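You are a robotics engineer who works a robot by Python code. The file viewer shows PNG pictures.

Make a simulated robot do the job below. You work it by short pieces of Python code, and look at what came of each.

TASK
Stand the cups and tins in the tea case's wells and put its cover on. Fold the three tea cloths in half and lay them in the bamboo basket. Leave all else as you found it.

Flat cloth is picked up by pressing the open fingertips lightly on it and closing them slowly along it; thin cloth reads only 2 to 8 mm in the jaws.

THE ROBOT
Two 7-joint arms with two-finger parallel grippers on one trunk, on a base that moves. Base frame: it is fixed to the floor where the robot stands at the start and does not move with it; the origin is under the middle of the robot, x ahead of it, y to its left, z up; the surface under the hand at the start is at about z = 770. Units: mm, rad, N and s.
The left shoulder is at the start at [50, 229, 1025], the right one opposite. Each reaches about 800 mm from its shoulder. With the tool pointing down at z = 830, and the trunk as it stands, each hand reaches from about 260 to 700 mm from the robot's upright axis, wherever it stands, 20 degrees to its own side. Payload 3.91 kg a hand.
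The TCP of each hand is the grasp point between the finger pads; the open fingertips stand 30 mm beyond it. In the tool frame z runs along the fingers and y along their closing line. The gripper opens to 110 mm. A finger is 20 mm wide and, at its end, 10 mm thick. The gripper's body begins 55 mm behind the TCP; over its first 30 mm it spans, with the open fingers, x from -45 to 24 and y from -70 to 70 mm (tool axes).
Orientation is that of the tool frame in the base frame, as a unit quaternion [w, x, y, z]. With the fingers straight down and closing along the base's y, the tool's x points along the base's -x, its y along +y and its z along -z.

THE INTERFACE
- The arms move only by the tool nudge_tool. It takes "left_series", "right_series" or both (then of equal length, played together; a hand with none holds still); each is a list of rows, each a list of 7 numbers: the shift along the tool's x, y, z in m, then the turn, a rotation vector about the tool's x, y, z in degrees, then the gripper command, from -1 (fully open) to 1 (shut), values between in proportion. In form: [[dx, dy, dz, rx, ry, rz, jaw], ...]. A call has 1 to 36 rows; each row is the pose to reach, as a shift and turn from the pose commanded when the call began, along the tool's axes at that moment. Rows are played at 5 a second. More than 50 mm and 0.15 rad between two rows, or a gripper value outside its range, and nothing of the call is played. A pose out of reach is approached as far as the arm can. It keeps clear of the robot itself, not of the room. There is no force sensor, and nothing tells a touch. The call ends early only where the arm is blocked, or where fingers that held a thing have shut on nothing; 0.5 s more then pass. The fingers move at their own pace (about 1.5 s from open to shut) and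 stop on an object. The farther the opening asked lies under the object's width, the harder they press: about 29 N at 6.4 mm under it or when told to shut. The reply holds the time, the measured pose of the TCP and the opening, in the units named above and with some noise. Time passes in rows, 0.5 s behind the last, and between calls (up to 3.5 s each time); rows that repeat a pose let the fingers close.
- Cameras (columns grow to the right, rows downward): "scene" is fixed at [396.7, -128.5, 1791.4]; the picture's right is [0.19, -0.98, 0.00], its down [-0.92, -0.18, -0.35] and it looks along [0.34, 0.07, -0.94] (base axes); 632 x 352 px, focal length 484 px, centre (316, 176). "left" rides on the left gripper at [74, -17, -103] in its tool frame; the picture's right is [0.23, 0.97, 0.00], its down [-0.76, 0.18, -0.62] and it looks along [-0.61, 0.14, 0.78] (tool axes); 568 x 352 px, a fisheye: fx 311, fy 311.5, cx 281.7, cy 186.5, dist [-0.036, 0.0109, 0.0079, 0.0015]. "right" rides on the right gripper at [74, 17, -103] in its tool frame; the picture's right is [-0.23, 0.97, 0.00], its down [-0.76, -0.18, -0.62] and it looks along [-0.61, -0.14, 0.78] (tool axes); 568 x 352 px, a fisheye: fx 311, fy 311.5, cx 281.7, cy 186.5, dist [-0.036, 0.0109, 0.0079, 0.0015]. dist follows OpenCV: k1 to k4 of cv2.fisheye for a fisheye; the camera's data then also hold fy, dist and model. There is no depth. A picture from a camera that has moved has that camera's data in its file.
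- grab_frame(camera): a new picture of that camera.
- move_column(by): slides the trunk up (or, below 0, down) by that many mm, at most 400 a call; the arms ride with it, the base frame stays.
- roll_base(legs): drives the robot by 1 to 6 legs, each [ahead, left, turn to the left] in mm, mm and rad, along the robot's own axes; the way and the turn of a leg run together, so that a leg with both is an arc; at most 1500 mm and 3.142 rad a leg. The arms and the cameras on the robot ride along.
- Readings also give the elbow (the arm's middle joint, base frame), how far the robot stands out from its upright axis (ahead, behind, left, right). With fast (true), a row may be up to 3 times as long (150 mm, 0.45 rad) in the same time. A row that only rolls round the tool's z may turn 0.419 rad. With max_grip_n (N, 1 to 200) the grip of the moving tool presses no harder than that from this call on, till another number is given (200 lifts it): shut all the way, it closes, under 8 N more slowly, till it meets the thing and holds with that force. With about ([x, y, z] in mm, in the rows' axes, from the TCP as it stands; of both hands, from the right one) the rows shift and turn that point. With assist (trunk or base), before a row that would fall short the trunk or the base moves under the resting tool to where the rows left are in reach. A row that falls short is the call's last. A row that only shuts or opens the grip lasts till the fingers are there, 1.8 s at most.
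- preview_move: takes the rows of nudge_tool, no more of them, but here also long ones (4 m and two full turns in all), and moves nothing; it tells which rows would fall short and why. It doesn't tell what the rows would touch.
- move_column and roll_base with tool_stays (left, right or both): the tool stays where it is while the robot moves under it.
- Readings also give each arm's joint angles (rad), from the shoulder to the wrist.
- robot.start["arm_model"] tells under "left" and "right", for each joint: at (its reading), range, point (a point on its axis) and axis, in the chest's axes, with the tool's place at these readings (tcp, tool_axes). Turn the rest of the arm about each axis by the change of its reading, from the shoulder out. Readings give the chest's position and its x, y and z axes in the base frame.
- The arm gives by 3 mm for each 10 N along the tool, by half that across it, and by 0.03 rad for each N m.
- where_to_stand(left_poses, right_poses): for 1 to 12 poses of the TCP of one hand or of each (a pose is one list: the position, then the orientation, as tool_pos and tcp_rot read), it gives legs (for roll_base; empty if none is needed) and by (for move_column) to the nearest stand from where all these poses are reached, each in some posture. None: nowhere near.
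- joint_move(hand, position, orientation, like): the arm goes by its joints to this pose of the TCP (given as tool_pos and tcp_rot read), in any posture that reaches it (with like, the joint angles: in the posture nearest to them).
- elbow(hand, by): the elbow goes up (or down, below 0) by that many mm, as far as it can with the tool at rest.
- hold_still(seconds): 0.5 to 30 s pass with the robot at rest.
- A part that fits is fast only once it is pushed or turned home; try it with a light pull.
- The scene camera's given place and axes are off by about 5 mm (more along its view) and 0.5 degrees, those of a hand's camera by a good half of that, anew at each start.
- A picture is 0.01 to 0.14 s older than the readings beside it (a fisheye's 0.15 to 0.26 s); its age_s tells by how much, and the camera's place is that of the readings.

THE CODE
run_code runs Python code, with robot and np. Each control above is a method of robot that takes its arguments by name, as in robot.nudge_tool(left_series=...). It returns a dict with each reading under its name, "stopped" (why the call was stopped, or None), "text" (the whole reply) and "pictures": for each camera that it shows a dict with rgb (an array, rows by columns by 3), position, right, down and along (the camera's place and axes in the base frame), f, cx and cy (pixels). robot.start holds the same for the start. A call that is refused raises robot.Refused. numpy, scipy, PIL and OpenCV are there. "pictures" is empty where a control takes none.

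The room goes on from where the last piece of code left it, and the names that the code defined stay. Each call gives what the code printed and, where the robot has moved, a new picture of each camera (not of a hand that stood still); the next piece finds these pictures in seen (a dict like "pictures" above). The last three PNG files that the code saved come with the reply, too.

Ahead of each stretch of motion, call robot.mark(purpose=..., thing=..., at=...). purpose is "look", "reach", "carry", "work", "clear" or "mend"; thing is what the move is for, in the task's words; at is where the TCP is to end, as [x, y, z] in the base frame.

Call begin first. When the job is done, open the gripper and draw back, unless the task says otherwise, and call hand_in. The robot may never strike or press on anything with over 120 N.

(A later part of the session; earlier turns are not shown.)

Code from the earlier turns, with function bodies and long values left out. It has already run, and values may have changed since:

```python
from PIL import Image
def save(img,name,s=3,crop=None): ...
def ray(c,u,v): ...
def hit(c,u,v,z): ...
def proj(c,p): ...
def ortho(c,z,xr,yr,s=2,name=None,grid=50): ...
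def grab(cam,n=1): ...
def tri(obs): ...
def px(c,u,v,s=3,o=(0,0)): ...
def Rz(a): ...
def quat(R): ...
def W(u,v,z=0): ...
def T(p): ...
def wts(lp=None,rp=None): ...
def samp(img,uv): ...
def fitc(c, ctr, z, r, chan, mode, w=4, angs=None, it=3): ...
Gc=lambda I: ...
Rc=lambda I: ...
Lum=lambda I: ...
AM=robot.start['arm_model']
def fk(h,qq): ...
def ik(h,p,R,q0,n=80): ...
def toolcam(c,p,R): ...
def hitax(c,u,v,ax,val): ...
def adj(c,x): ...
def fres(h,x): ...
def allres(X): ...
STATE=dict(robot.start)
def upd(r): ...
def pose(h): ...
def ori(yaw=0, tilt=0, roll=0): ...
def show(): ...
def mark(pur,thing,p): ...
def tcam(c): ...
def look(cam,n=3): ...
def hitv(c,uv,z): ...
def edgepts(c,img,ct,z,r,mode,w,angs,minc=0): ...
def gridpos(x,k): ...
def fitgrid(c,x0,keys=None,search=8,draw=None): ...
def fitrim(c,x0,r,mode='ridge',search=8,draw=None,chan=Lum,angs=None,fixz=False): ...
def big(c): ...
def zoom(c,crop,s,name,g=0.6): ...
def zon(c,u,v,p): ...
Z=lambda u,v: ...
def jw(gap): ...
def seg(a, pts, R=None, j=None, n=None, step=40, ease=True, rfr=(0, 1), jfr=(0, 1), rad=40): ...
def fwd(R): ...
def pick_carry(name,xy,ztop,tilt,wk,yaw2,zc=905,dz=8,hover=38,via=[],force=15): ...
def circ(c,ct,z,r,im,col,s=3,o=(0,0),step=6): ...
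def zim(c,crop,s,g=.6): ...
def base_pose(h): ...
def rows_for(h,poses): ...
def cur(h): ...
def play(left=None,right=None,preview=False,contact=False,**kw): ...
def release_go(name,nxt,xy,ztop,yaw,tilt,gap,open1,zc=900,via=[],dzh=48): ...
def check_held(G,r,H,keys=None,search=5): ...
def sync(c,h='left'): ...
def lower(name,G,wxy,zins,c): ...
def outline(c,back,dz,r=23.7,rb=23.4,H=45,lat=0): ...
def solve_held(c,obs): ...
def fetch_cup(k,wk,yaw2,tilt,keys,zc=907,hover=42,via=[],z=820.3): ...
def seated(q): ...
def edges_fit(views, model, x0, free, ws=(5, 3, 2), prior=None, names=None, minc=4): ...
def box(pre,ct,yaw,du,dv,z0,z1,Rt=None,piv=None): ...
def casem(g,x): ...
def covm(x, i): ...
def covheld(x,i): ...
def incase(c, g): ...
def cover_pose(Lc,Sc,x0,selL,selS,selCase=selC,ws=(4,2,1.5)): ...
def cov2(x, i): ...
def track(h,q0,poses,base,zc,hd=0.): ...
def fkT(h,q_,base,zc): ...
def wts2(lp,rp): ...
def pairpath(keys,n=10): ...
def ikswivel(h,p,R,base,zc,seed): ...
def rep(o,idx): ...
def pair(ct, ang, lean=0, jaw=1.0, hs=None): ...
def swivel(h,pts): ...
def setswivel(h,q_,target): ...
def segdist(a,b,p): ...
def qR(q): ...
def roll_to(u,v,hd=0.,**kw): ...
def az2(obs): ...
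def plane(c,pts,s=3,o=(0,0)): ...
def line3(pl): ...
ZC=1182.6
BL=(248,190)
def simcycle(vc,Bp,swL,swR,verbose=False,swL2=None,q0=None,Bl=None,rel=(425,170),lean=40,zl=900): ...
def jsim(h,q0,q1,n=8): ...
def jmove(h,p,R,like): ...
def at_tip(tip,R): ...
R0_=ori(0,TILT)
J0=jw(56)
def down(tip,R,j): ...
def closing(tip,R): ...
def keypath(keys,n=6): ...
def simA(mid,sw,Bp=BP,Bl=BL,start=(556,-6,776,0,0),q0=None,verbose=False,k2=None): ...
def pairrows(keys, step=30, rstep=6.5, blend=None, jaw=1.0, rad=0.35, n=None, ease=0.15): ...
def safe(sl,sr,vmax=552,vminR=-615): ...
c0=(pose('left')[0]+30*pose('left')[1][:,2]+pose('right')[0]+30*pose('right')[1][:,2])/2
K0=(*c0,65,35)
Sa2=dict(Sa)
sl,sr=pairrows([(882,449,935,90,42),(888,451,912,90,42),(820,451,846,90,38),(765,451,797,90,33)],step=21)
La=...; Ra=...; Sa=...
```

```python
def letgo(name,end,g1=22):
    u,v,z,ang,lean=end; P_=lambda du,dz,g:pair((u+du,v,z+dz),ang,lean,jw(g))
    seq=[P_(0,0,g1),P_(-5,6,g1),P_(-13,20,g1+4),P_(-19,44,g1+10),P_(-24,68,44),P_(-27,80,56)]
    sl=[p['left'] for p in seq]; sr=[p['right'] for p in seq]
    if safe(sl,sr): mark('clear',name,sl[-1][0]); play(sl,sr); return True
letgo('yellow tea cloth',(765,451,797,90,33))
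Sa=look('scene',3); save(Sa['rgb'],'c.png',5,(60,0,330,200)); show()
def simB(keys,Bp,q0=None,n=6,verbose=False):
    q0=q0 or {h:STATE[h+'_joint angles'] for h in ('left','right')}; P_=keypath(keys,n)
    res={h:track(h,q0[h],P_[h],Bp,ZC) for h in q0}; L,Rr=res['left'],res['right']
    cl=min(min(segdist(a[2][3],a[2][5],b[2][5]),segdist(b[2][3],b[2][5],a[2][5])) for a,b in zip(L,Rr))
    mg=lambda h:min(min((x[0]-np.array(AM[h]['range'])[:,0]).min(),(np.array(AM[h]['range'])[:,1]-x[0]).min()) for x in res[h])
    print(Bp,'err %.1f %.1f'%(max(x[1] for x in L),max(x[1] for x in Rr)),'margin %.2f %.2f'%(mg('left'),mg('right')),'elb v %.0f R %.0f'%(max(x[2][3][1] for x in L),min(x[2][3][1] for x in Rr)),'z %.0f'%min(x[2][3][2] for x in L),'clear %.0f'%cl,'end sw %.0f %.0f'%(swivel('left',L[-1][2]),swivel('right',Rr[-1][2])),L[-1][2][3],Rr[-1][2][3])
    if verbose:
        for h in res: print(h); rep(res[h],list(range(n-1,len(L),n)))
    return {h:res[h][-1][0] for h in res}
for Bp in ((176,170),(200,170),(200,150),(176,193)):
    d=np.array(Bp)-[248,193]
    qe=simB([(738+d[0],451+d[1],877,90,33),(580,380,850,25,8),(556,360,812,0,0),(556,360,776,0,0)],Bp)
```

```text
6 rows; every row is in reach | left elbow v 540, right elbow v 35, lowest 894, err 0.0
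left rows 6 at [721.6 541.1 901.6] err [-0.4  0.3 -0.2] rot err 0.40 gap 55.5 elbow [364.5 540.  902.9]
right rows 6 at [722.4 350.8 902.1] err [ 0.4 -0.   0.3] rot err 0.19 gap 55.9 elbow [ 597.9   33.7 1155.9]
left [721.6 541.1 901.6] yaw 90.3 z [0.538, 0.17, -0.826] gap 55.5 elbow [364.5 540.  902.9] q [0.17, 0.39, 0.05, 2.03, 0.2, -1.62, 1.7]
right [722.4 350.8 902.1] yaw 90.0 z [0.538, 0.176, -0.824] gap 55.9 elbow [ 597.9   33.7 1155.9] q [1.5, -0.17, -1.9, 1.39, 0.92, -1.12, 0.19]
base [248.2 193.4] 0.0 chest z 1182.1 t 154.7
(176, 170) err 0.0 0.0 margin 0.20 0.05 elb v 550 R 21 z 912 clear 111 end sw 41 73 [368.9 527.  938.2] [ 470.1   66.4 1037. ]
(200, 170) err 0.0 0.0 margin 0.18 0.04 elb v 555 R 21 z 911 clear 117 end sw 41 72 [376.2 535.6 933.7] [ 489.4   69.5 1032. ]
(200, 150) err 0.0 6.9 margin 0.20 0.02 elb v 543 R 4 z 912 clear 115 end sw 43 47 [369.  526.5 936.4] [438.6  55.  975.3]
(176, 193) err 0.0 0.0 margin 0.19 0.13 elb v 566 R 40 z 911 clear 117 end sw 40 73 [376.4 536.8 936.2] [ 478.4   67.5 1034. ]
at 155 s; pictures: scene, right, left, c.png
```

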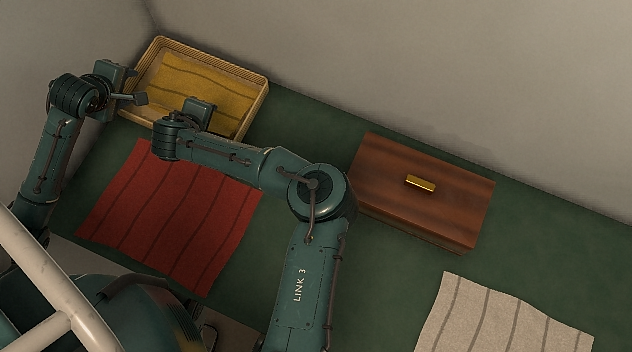

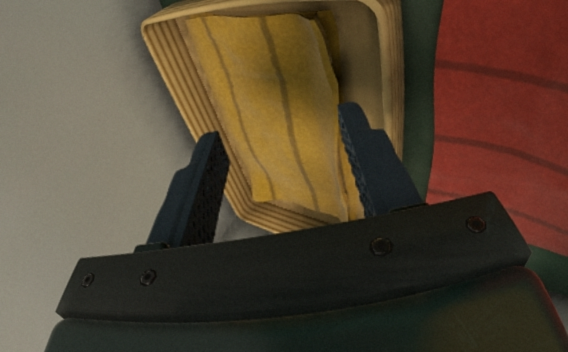

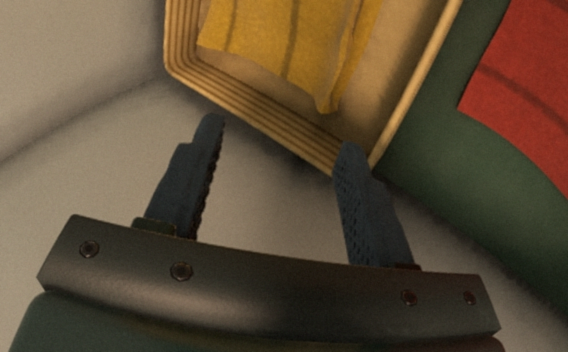

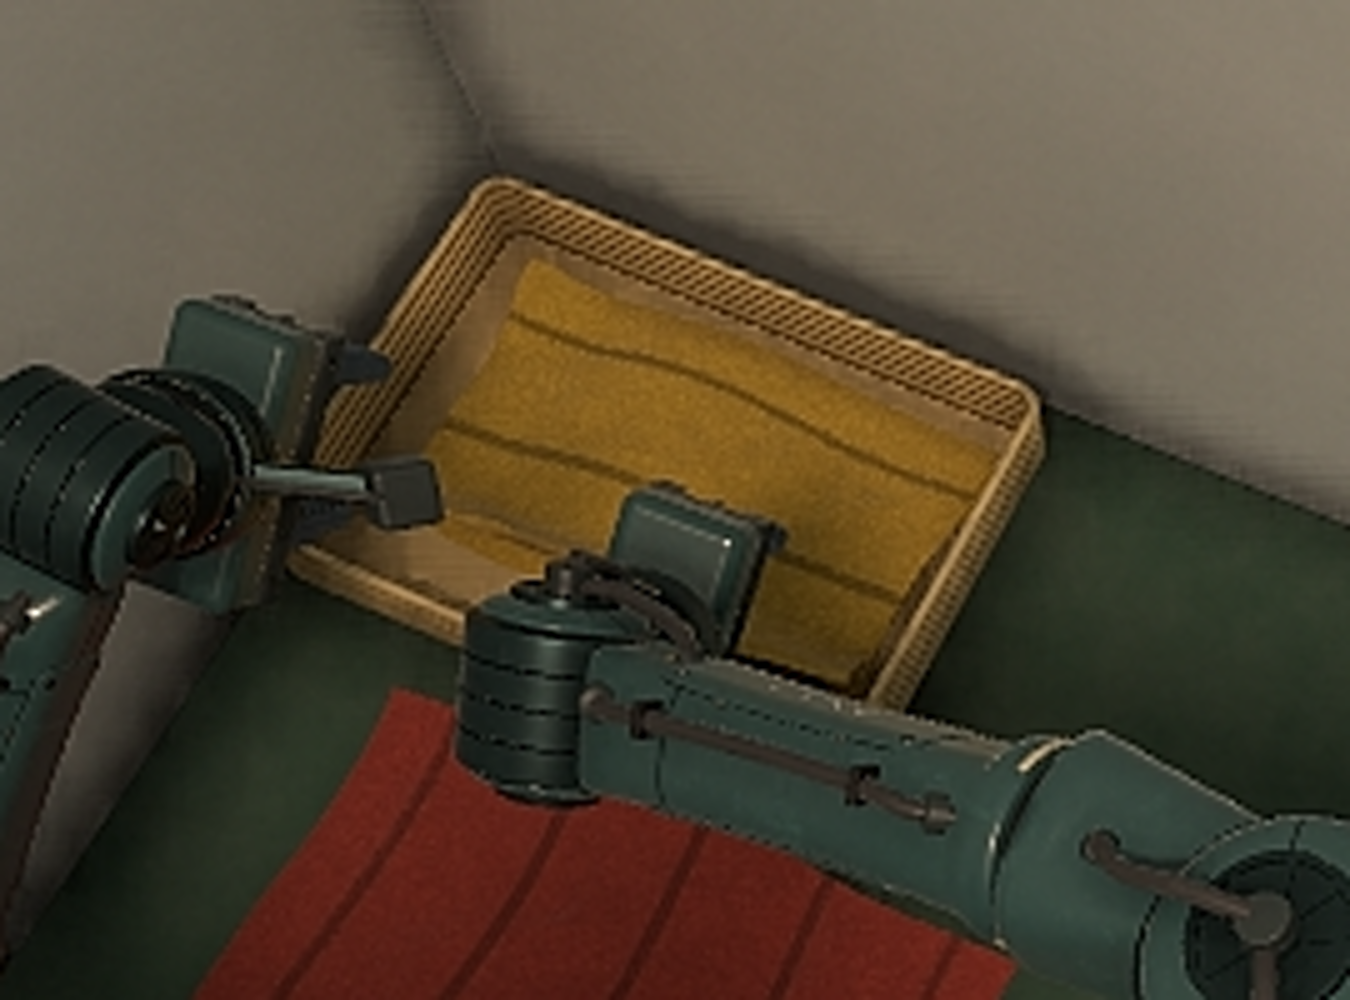

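```python
La=look('left',3); Ra=look('right',3)
A=ortho(La,784,(690,930),(290,620),2.8,grid=20); B_=ortho(Ra,784,(690,930),(290,620),2.8,grid=20)
Image.fromarray(np.clip(255*(np.hstack([A,B_])/255.)**.7,0,255).astype(np.uint8)).save('a.png')
zoom(Ra,(150,0,420,240),5,'b.png',.6)
# preview the red cloth's pinch pose relative to the base as if it stood at each candidate
for Bp in ((176,170),(200,170),(215,175),(248,193)):
    d=np.array([248.2,193.4])-Bp
    sl,sr=pairrows([(738,451,877,90,33),(580+d[0],380+d[1],850,25,8),(556+d[0],360+d[1],812,0,0),(556+d[0],360+d[1],774,0,0),(556+d[0],360+d[1],900,0,0)],step=35,jaw=jw(56))
    print(Bp,len(sl),play(sl,sr,preview=True))
```

```text
(176, 170) 23 every row is in reach
(200, 170) 23 every row is in reach
(215, 175) 24 every row is in reach
(248, 193) 24 right hand would fall short: row 16, 17, 18, 19, 20, 21, 22, 23, 24 (row 16: the arm would meet the robot's body; short by 8.0 mm and 0.07 rad; another posture of the arm reaches the last pose; with assist the robot looks for a place from which the rows are in reach)
at 155 s; pictures: scene, a.png, b.png
```

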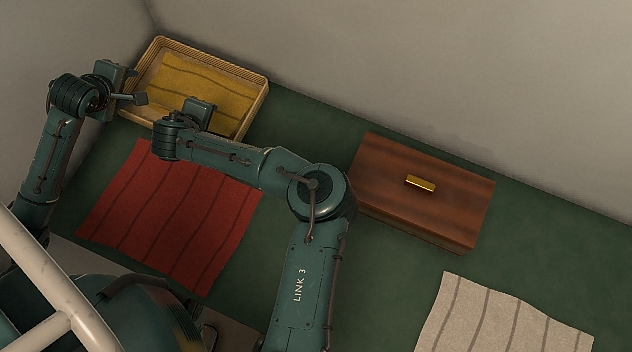

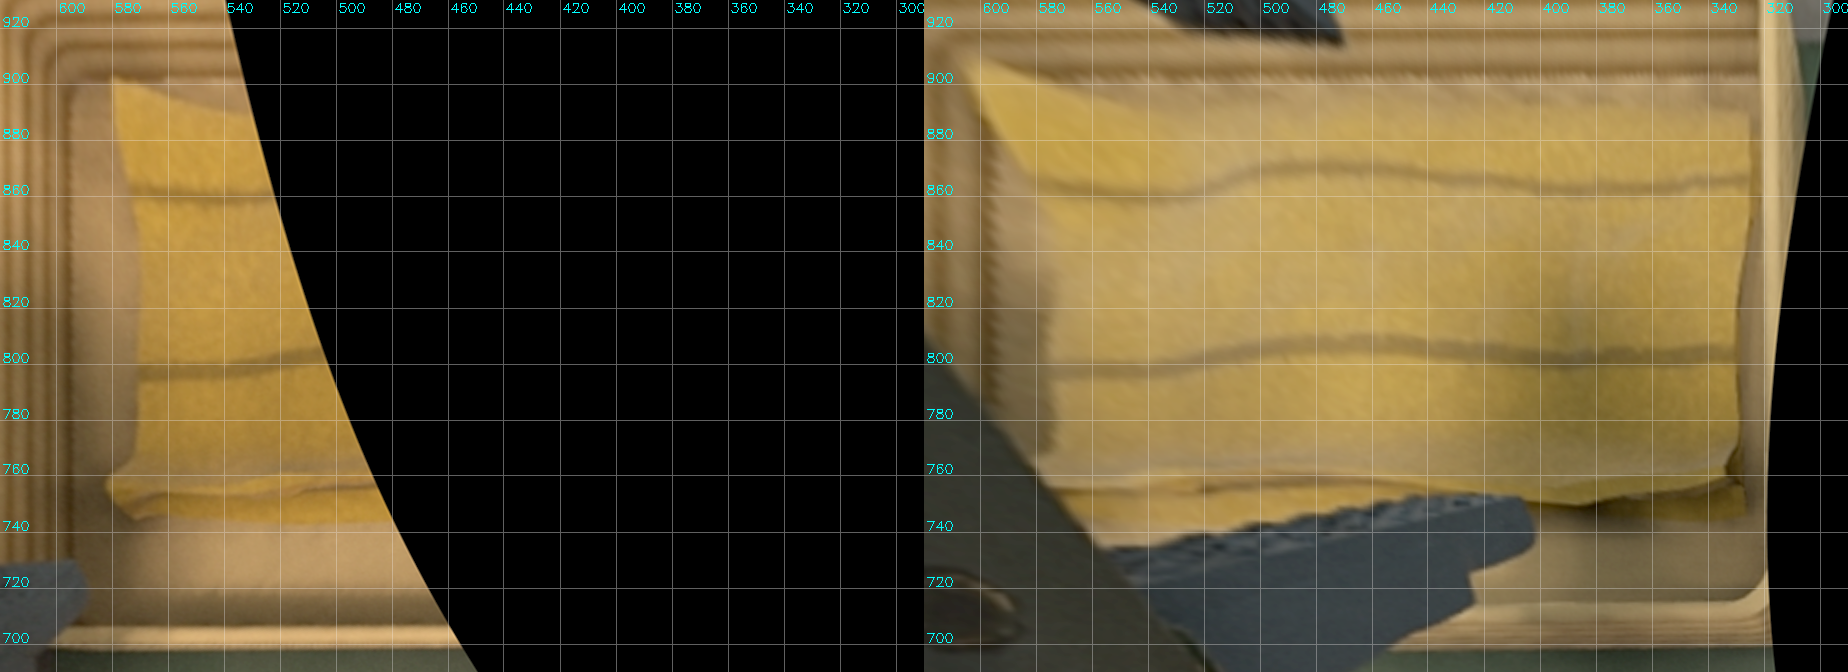

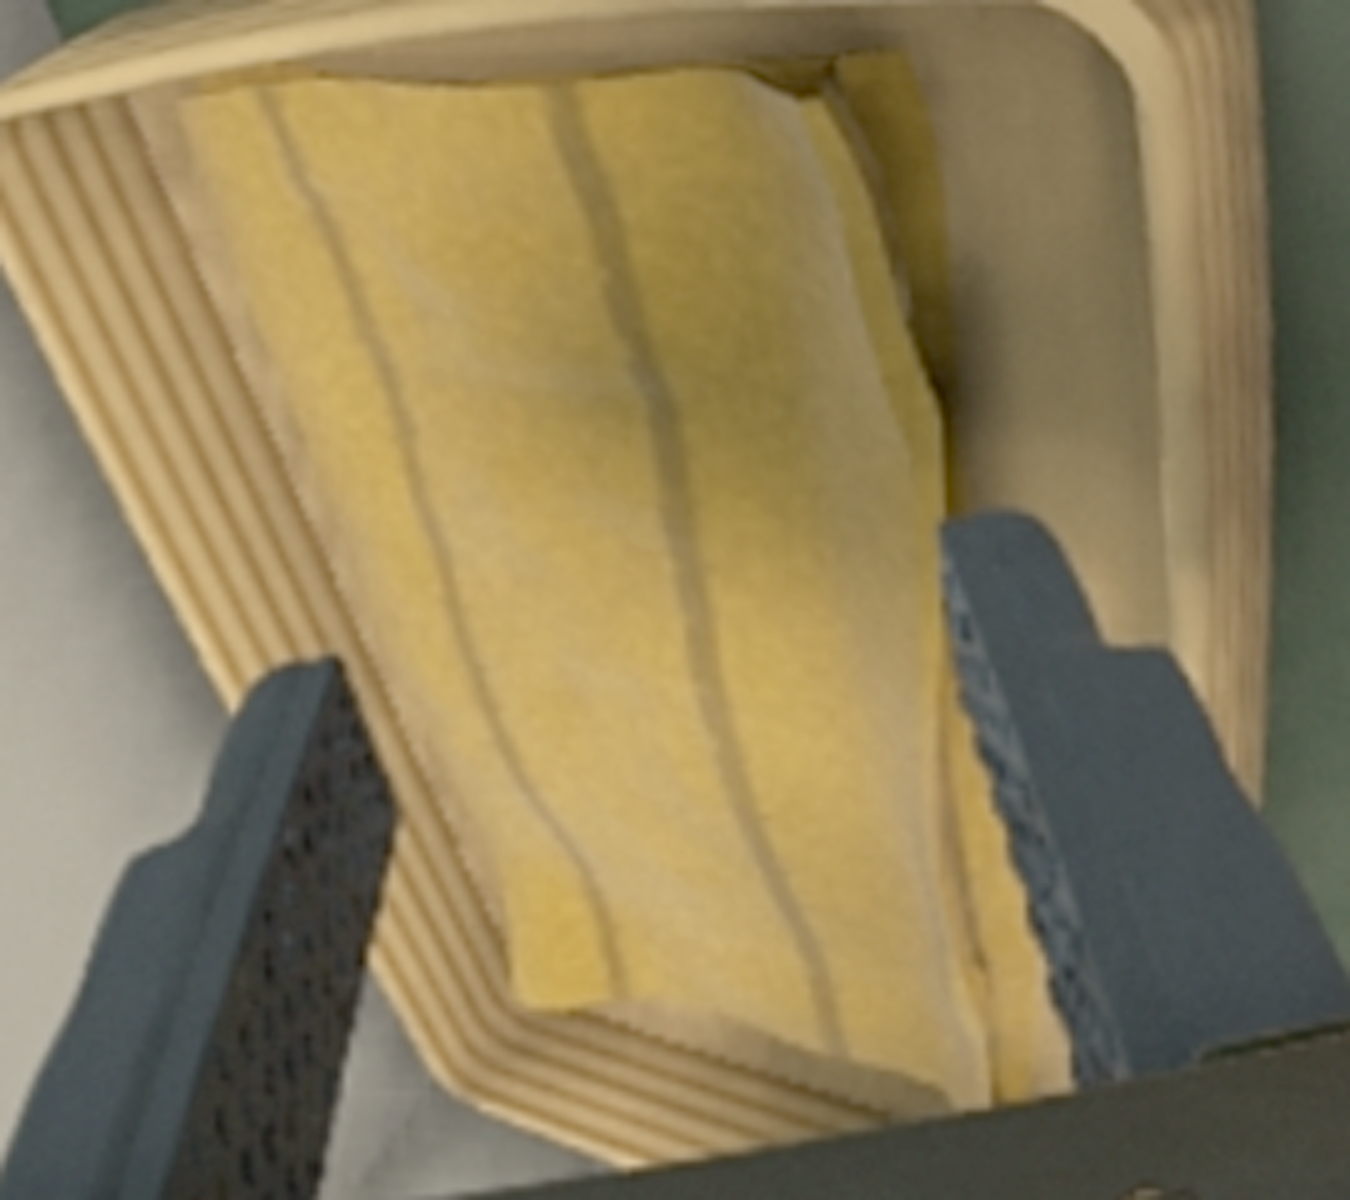

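```python
zoom(La,(160,0,350,130),9,'a.png',.6); zoom(Ra,(225,150,335,235),12,'b.png',.6)
Sb=look('scene',6); zoom(Sb,(135,35,215,115),14,'c.png',.6)
```

```text
at 155 s; pictures: a.png, b.png, c.png
```

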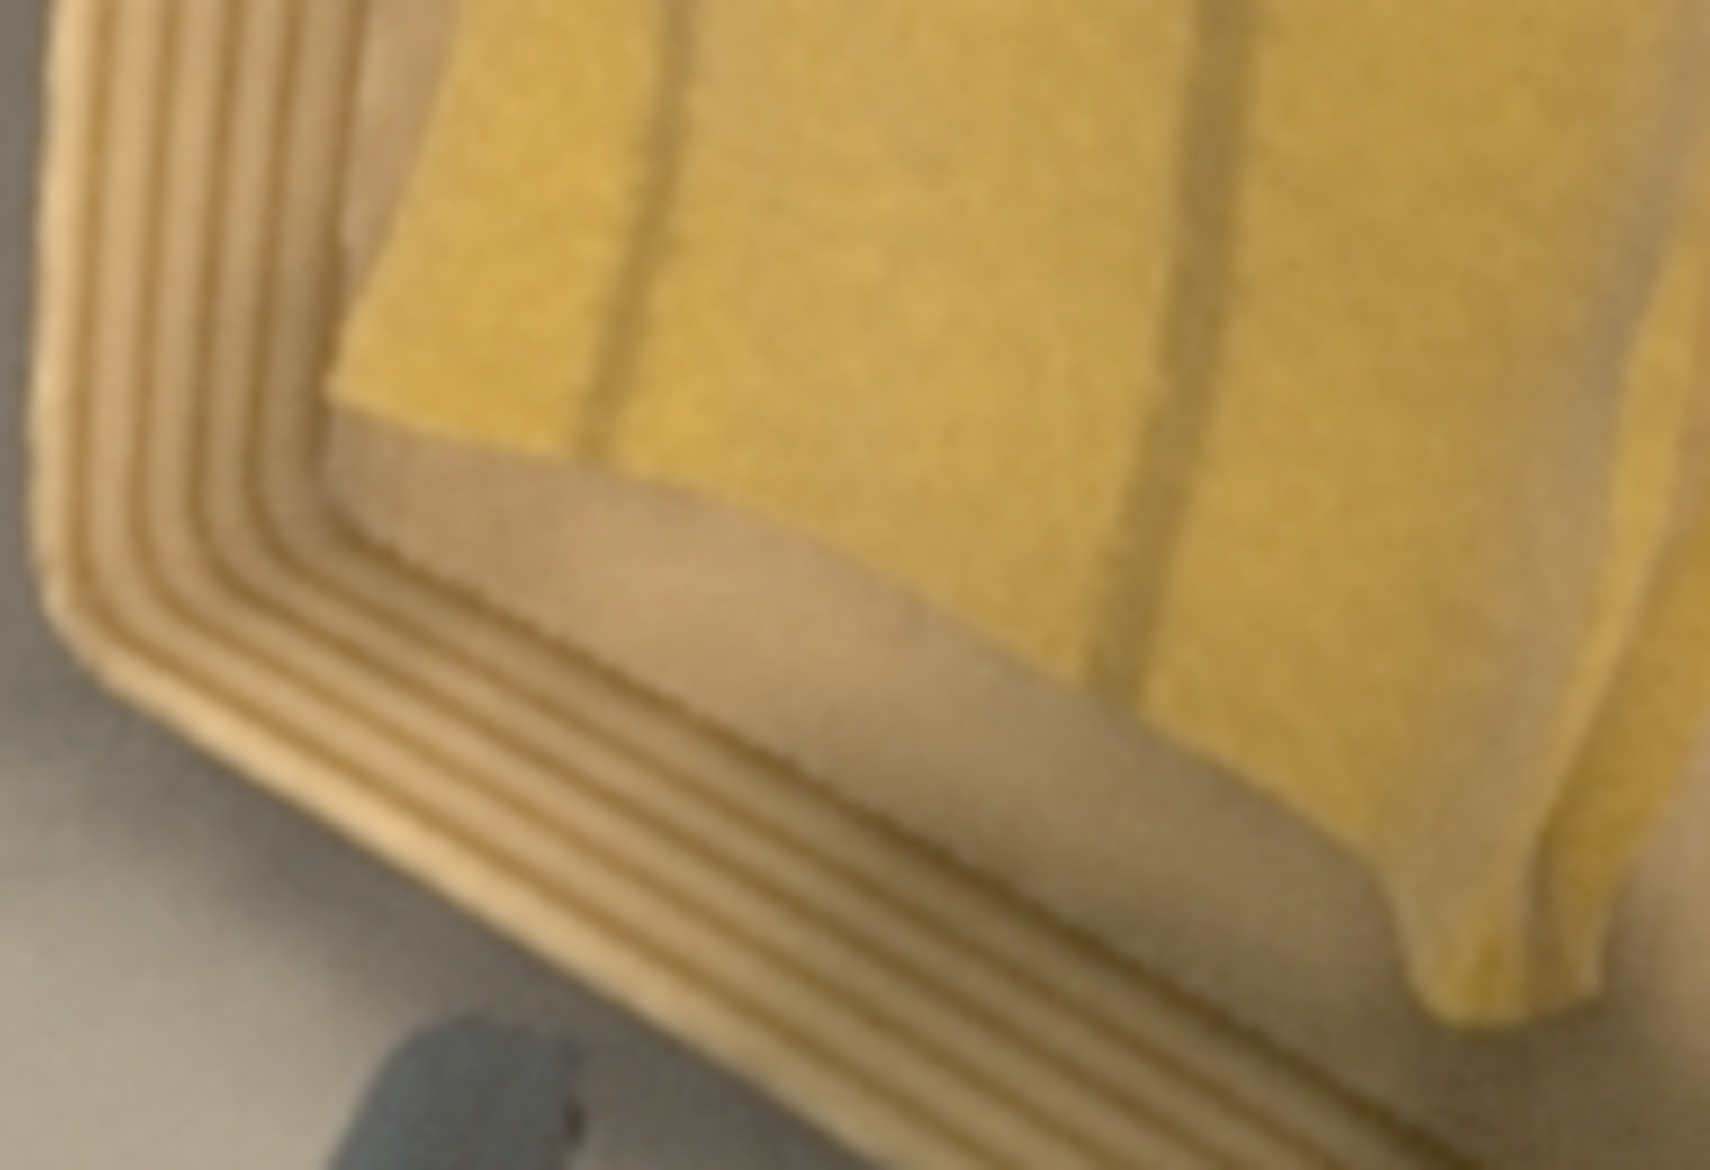

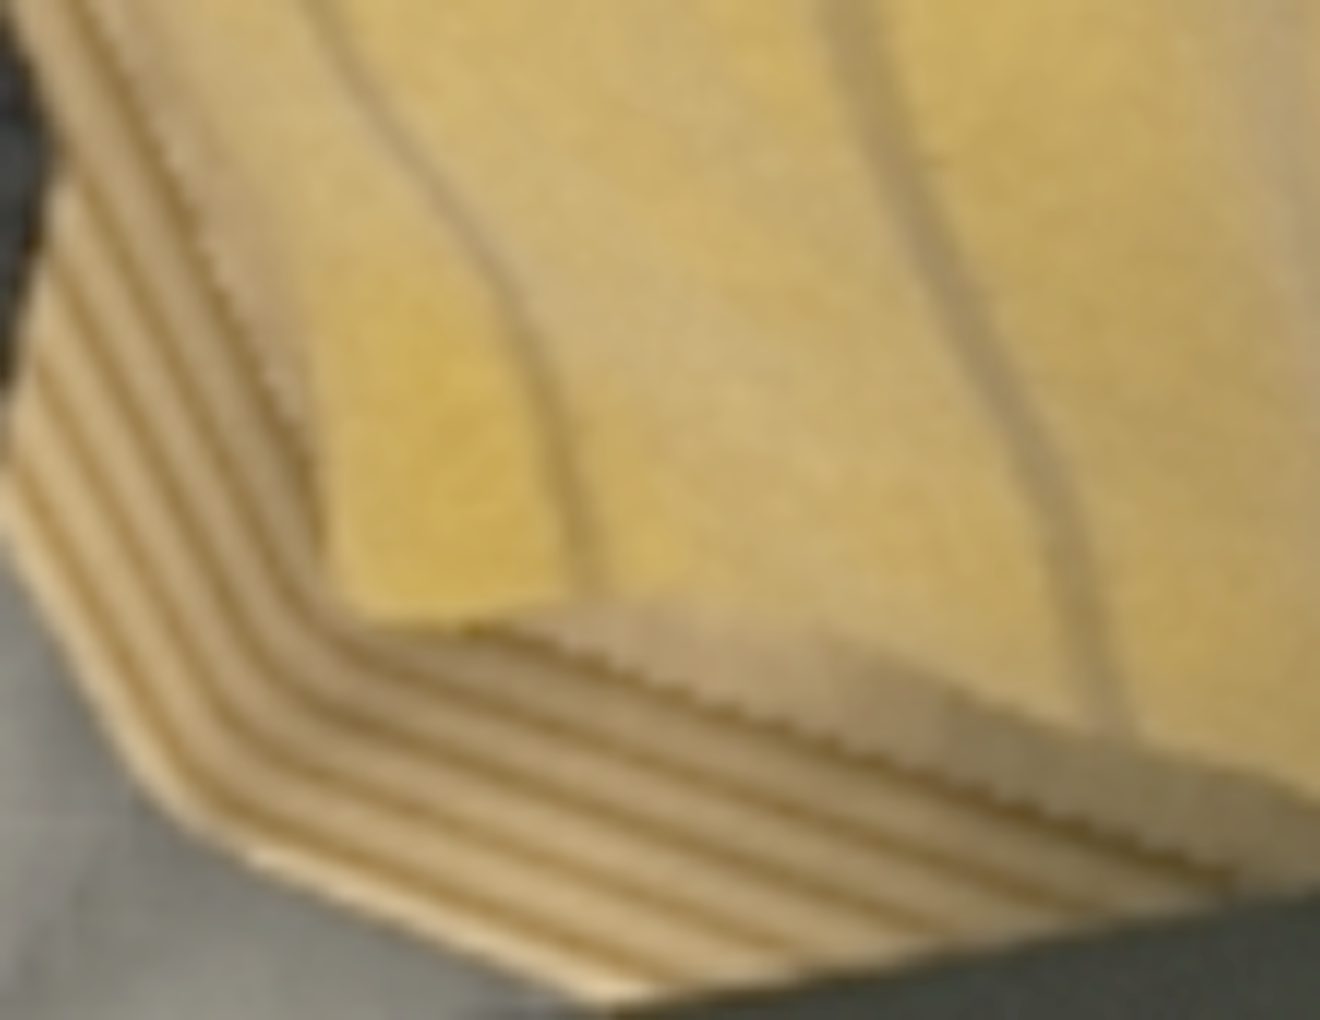

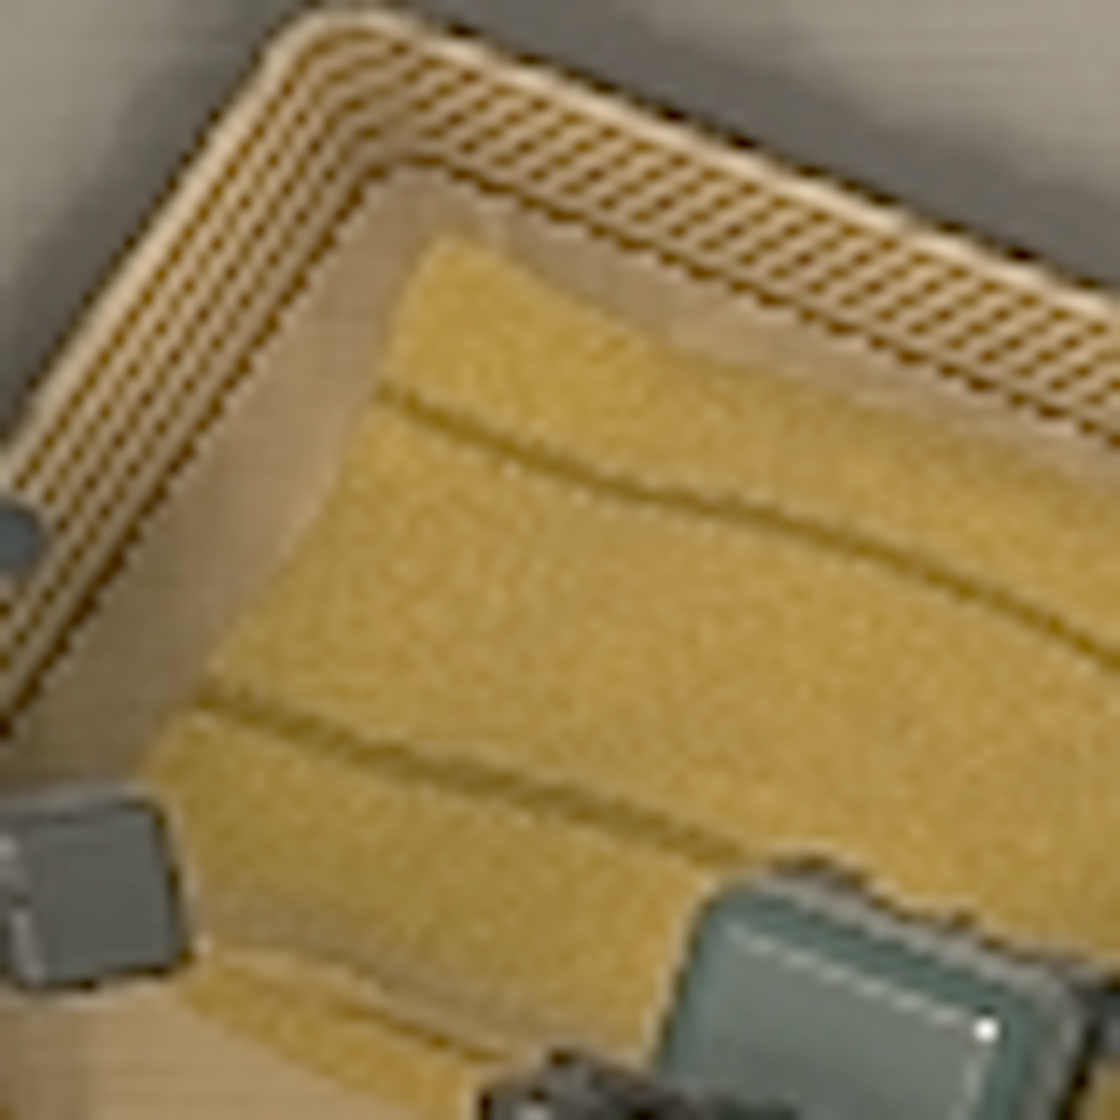

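```python
a=lambda u,v:px(La,u,v,9,(160,0)); b=lambda u,v:px(Ra,u,v,12,(225,150))
Sb2=dict(Sb); Sb2['position']=Sb['position']+[-4,-10.7,6]; c_=lambda u,v:px(Sb2,u,v,14,(135,35))
print('corner',tri([a(328,395),b(335,622)]),tri([b(335,622),c_(445,232)]))
print('stripe1',tri([a(593,460),b(587,595)]),'stripe2',tri([a(1108,698),b(1112,742)]))
print('floor corner',tri([a(335,512),b(320,612)]),'rim corner',tri([a(55,620),b(165,800)]))
```

```text
corner (array([879.6, 566.2, 805.9]), [0.9, 0.9]) (array([887.7, 569.7, 803.5]), [3.9, 3.9])
stripe1 (array([856.2, 568.7, 791.2]), [0.7, 0.7]) stripe2 (array([793.9, 567.2, 789.3]), [0.1, 0.1])
floor corner (array([896.4, 589.5, 791.4]), [3.9, 3.9]) rim corner (array([908.7, 599.9, 817.8]), [1.6, 1.6])
at 155 s; pictures: none, as the robot has not moved
```

```python
print(STATE['stands out'])
mark('reach','red tea cloth',(660,516,902)); roll_to(186,167)
def centre(): return (pose('left')[0]+30*pose('left')[1][:,2]+pose('right')[0]+30*pose('right')[1][:,2])/2
c0=centre(); print(c0); HS=97.
sl,sr=pairrows([(*c0,90,33),(600,375,865,40,14),(556,362,835,3,0),(556,362,812,0,0)],step=35,jaw=jw(56))
if safe(sl,sr):
    mark('reach','red tea cloth',sl[-1][0]); play(sl,sr); show()
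    La=look('left',3); Ra=look('right',3)
    ortho(La,777.5,(560,740),(170,550),4.5,'a.png',grid=20); ortho(Ra,776,(370,600),(170,550),4.5,'b.png',grid=20)
```

```text
[520.0, 300.0, 410.0, 300.0]
[676.2 424.8 877.3]
19 rows; every row is in reach | left elbow v 545, right elbow v 8, lowest 903, err 0.0
left rows 19 at [648.4 362.2 840.3] err [ 0.6  0.2 -1.2] rot err 0.29 gap 55.5 elbow [380.3 529.7 942. ]
right rows 19 at [454.4 362.4 840.8] err [ 0.6  0.4 -0.7] rot err 0.11 gap 55.9 elbow [ 482.8   68.7 1049. ]
left [648.4 362.2 840.3] yaw 0.2 z [0.175, -0.002, -0.985] gap 55.5 elbow [380.3 529.7 942. ] q [0.48, 0.48, -0.58, 1.79, 0.58, -1.77, 0.64]
right [454.4 362.4 840.8] yaw -0.1 z [0.172, -0.0, -0.985] gap 55.9 elbow [ 482.8   68.7 1049. ] q [1.09, -0.37, -1.73, 1.42, 0.96, -1.58, 1.84]
base [187.8 167.2] -0.1 chest z 1182.4 t 160.2
at 160 s; pictures: scene, right, left, a.png, b.png
```

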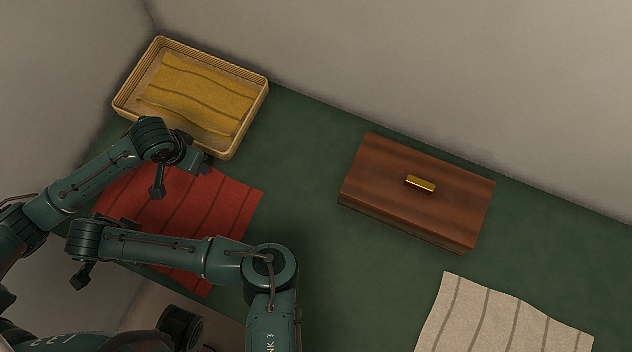

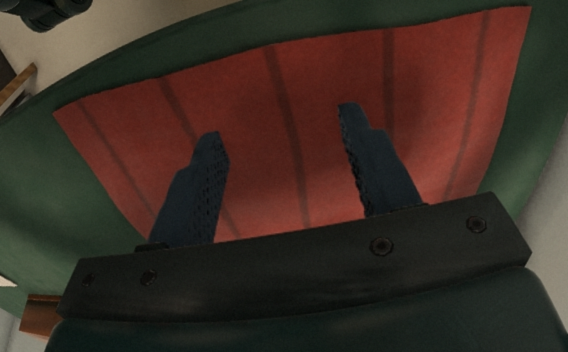

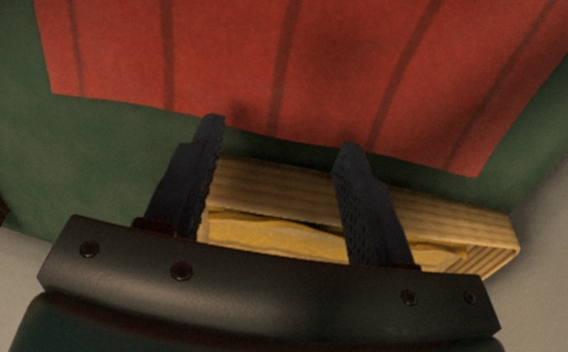

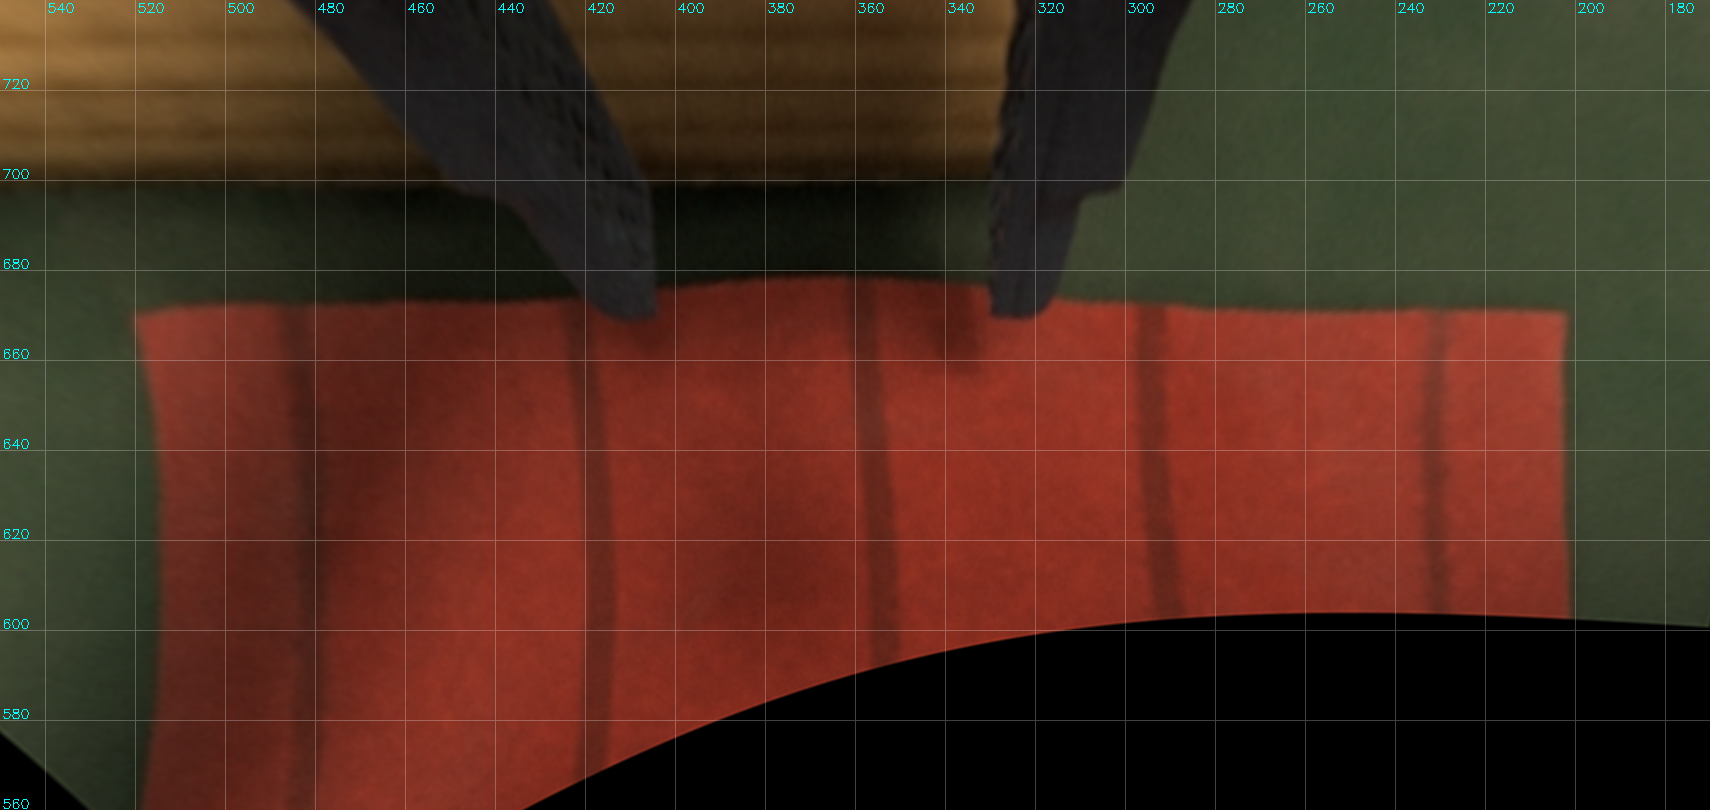

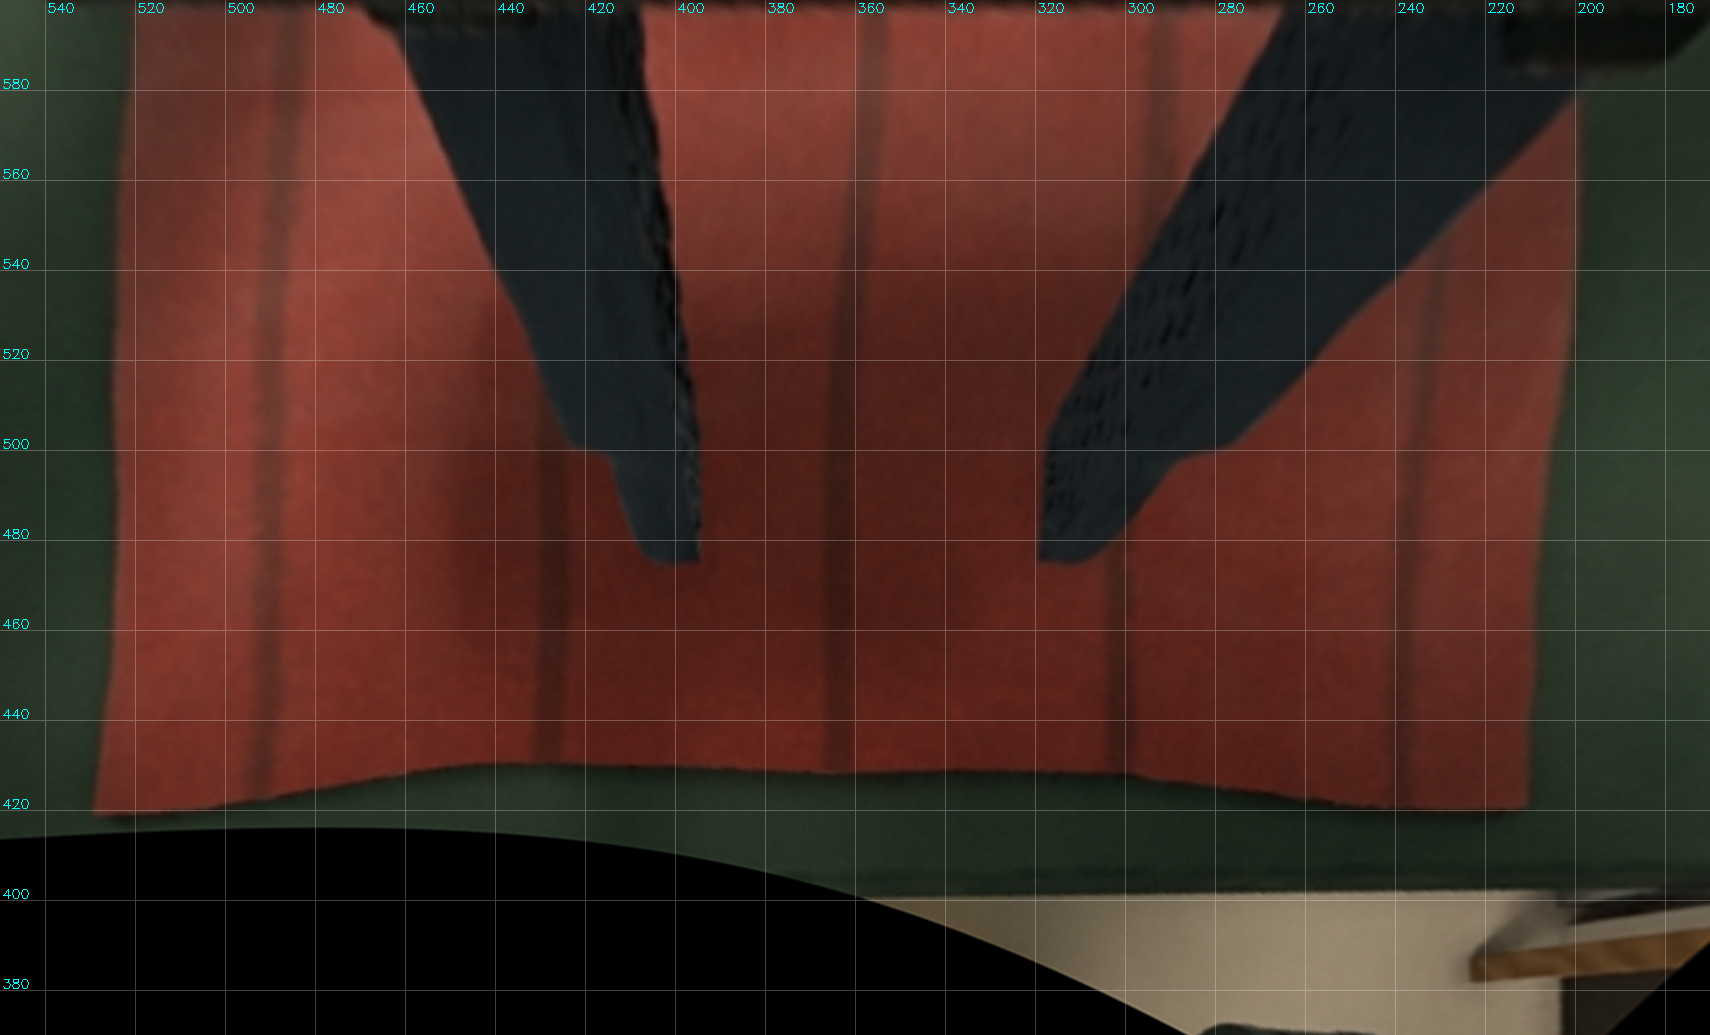

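```python
show()
```

```text
left [648.4 362.2 840.3] yaw 0.2 z [0.175, -0.002, -0.985] gap 55.5 elbow [380.3 529.7 942. ] q [0.48, 0.48, -0.58, 1.79, 0.58, -1.77, 0.64]
right [454.4 362.4 840.8] yaw -0.1 z [0.172, -0.0, -0.985] gap 55.9 elbow [ 482.8   68.7 1049. ] q [1.09, -0.37, -1.73, 1.42, 0.96, -1.58, 1.84]
base [187.8 167.2] -0.1 chest z 1182.4 t 160.2
at 160 s; pictures: none, as the robot has not moved
```

```python
S=look('scene'); save(S['rgb'],'s.png',2)
La=look('left'); Ra=look('right')
Image.fromarray(np.vstack([La['rgb'],Ra['rgb']])).resize((1136,1408),Image.BICUBIC).save('h.png')
```

```text
at 160 s; pictures: s.png, h.png
```

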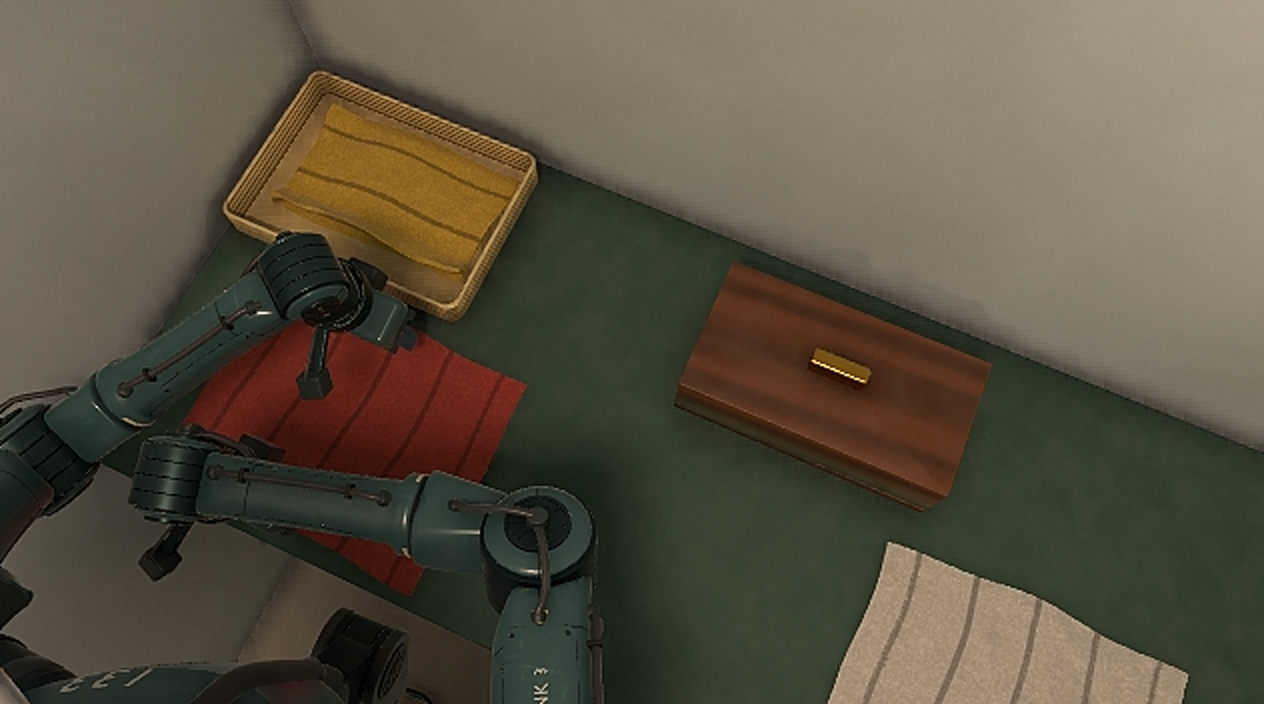

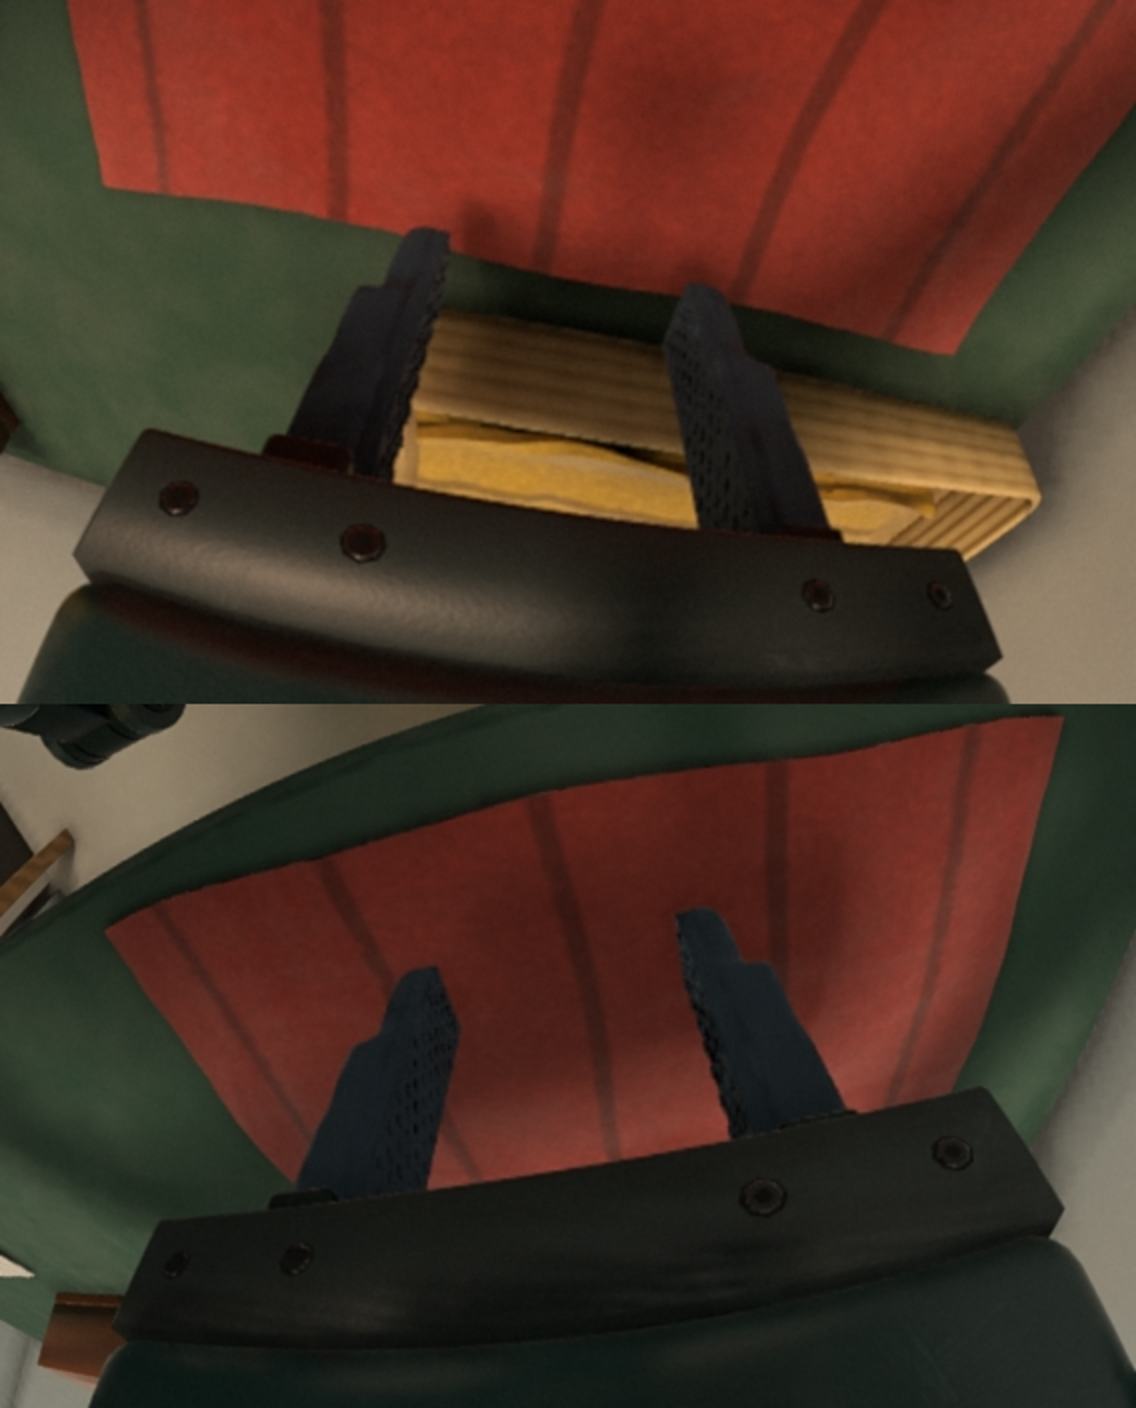

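```python
TL=np.array([648,359.5,772.5]); TR=np.array([457,367,771.5])
sync(La); sync(Ra,'right')
sl,sr=down(TL,R0_,J0),down(TR,R0_,J0)
if safe(sl,sr):
    mark('reach','red tea cloth',sl[-1][0]); play(sl,sr,contact=True)
    for h,t in (('left',TL),('right',TR)):
        c=look(h); print(h, np.round(c['tp']-at_tip(t,R0_),1), np.round(pose(h)[0]-at_tip(t,R0_),1))
show()
```

```text
4 rows; right hand would fall short: row 2, 3, 4 (row 2: the arm would meet the robot's body; short by 9.0 mm and 0.0 rad; the last pose is in reach with the trunk moved by -50.0 mm; with assist the robot looks for a place from which the rows are in reach) | left elbow v 530, right elbow v 72, lowest 933, err 0.0
left [648.2 362.1 840.6] yaw 0.3 z [0.175, -0.001, -0.985] gap 55.5 elbow [380.3 529.7 942. ] q [0.48, 0.48, -0.58, 1.79, 0.58, -1.77, 0.64]
right [454.4 362.4 840.8] yaw -0.1 z [0.173, -0.0, -0.985] gap 55.9 elbow [ 482.8   68.7 1049. ] q [1.09, -0.37, -1.73, 1.42, 0.96, -1.58, 1.84]
base [187.8 167.2] -0.1 chest z 1182.4 t 160.2
at 160 s; pictures: scene
```

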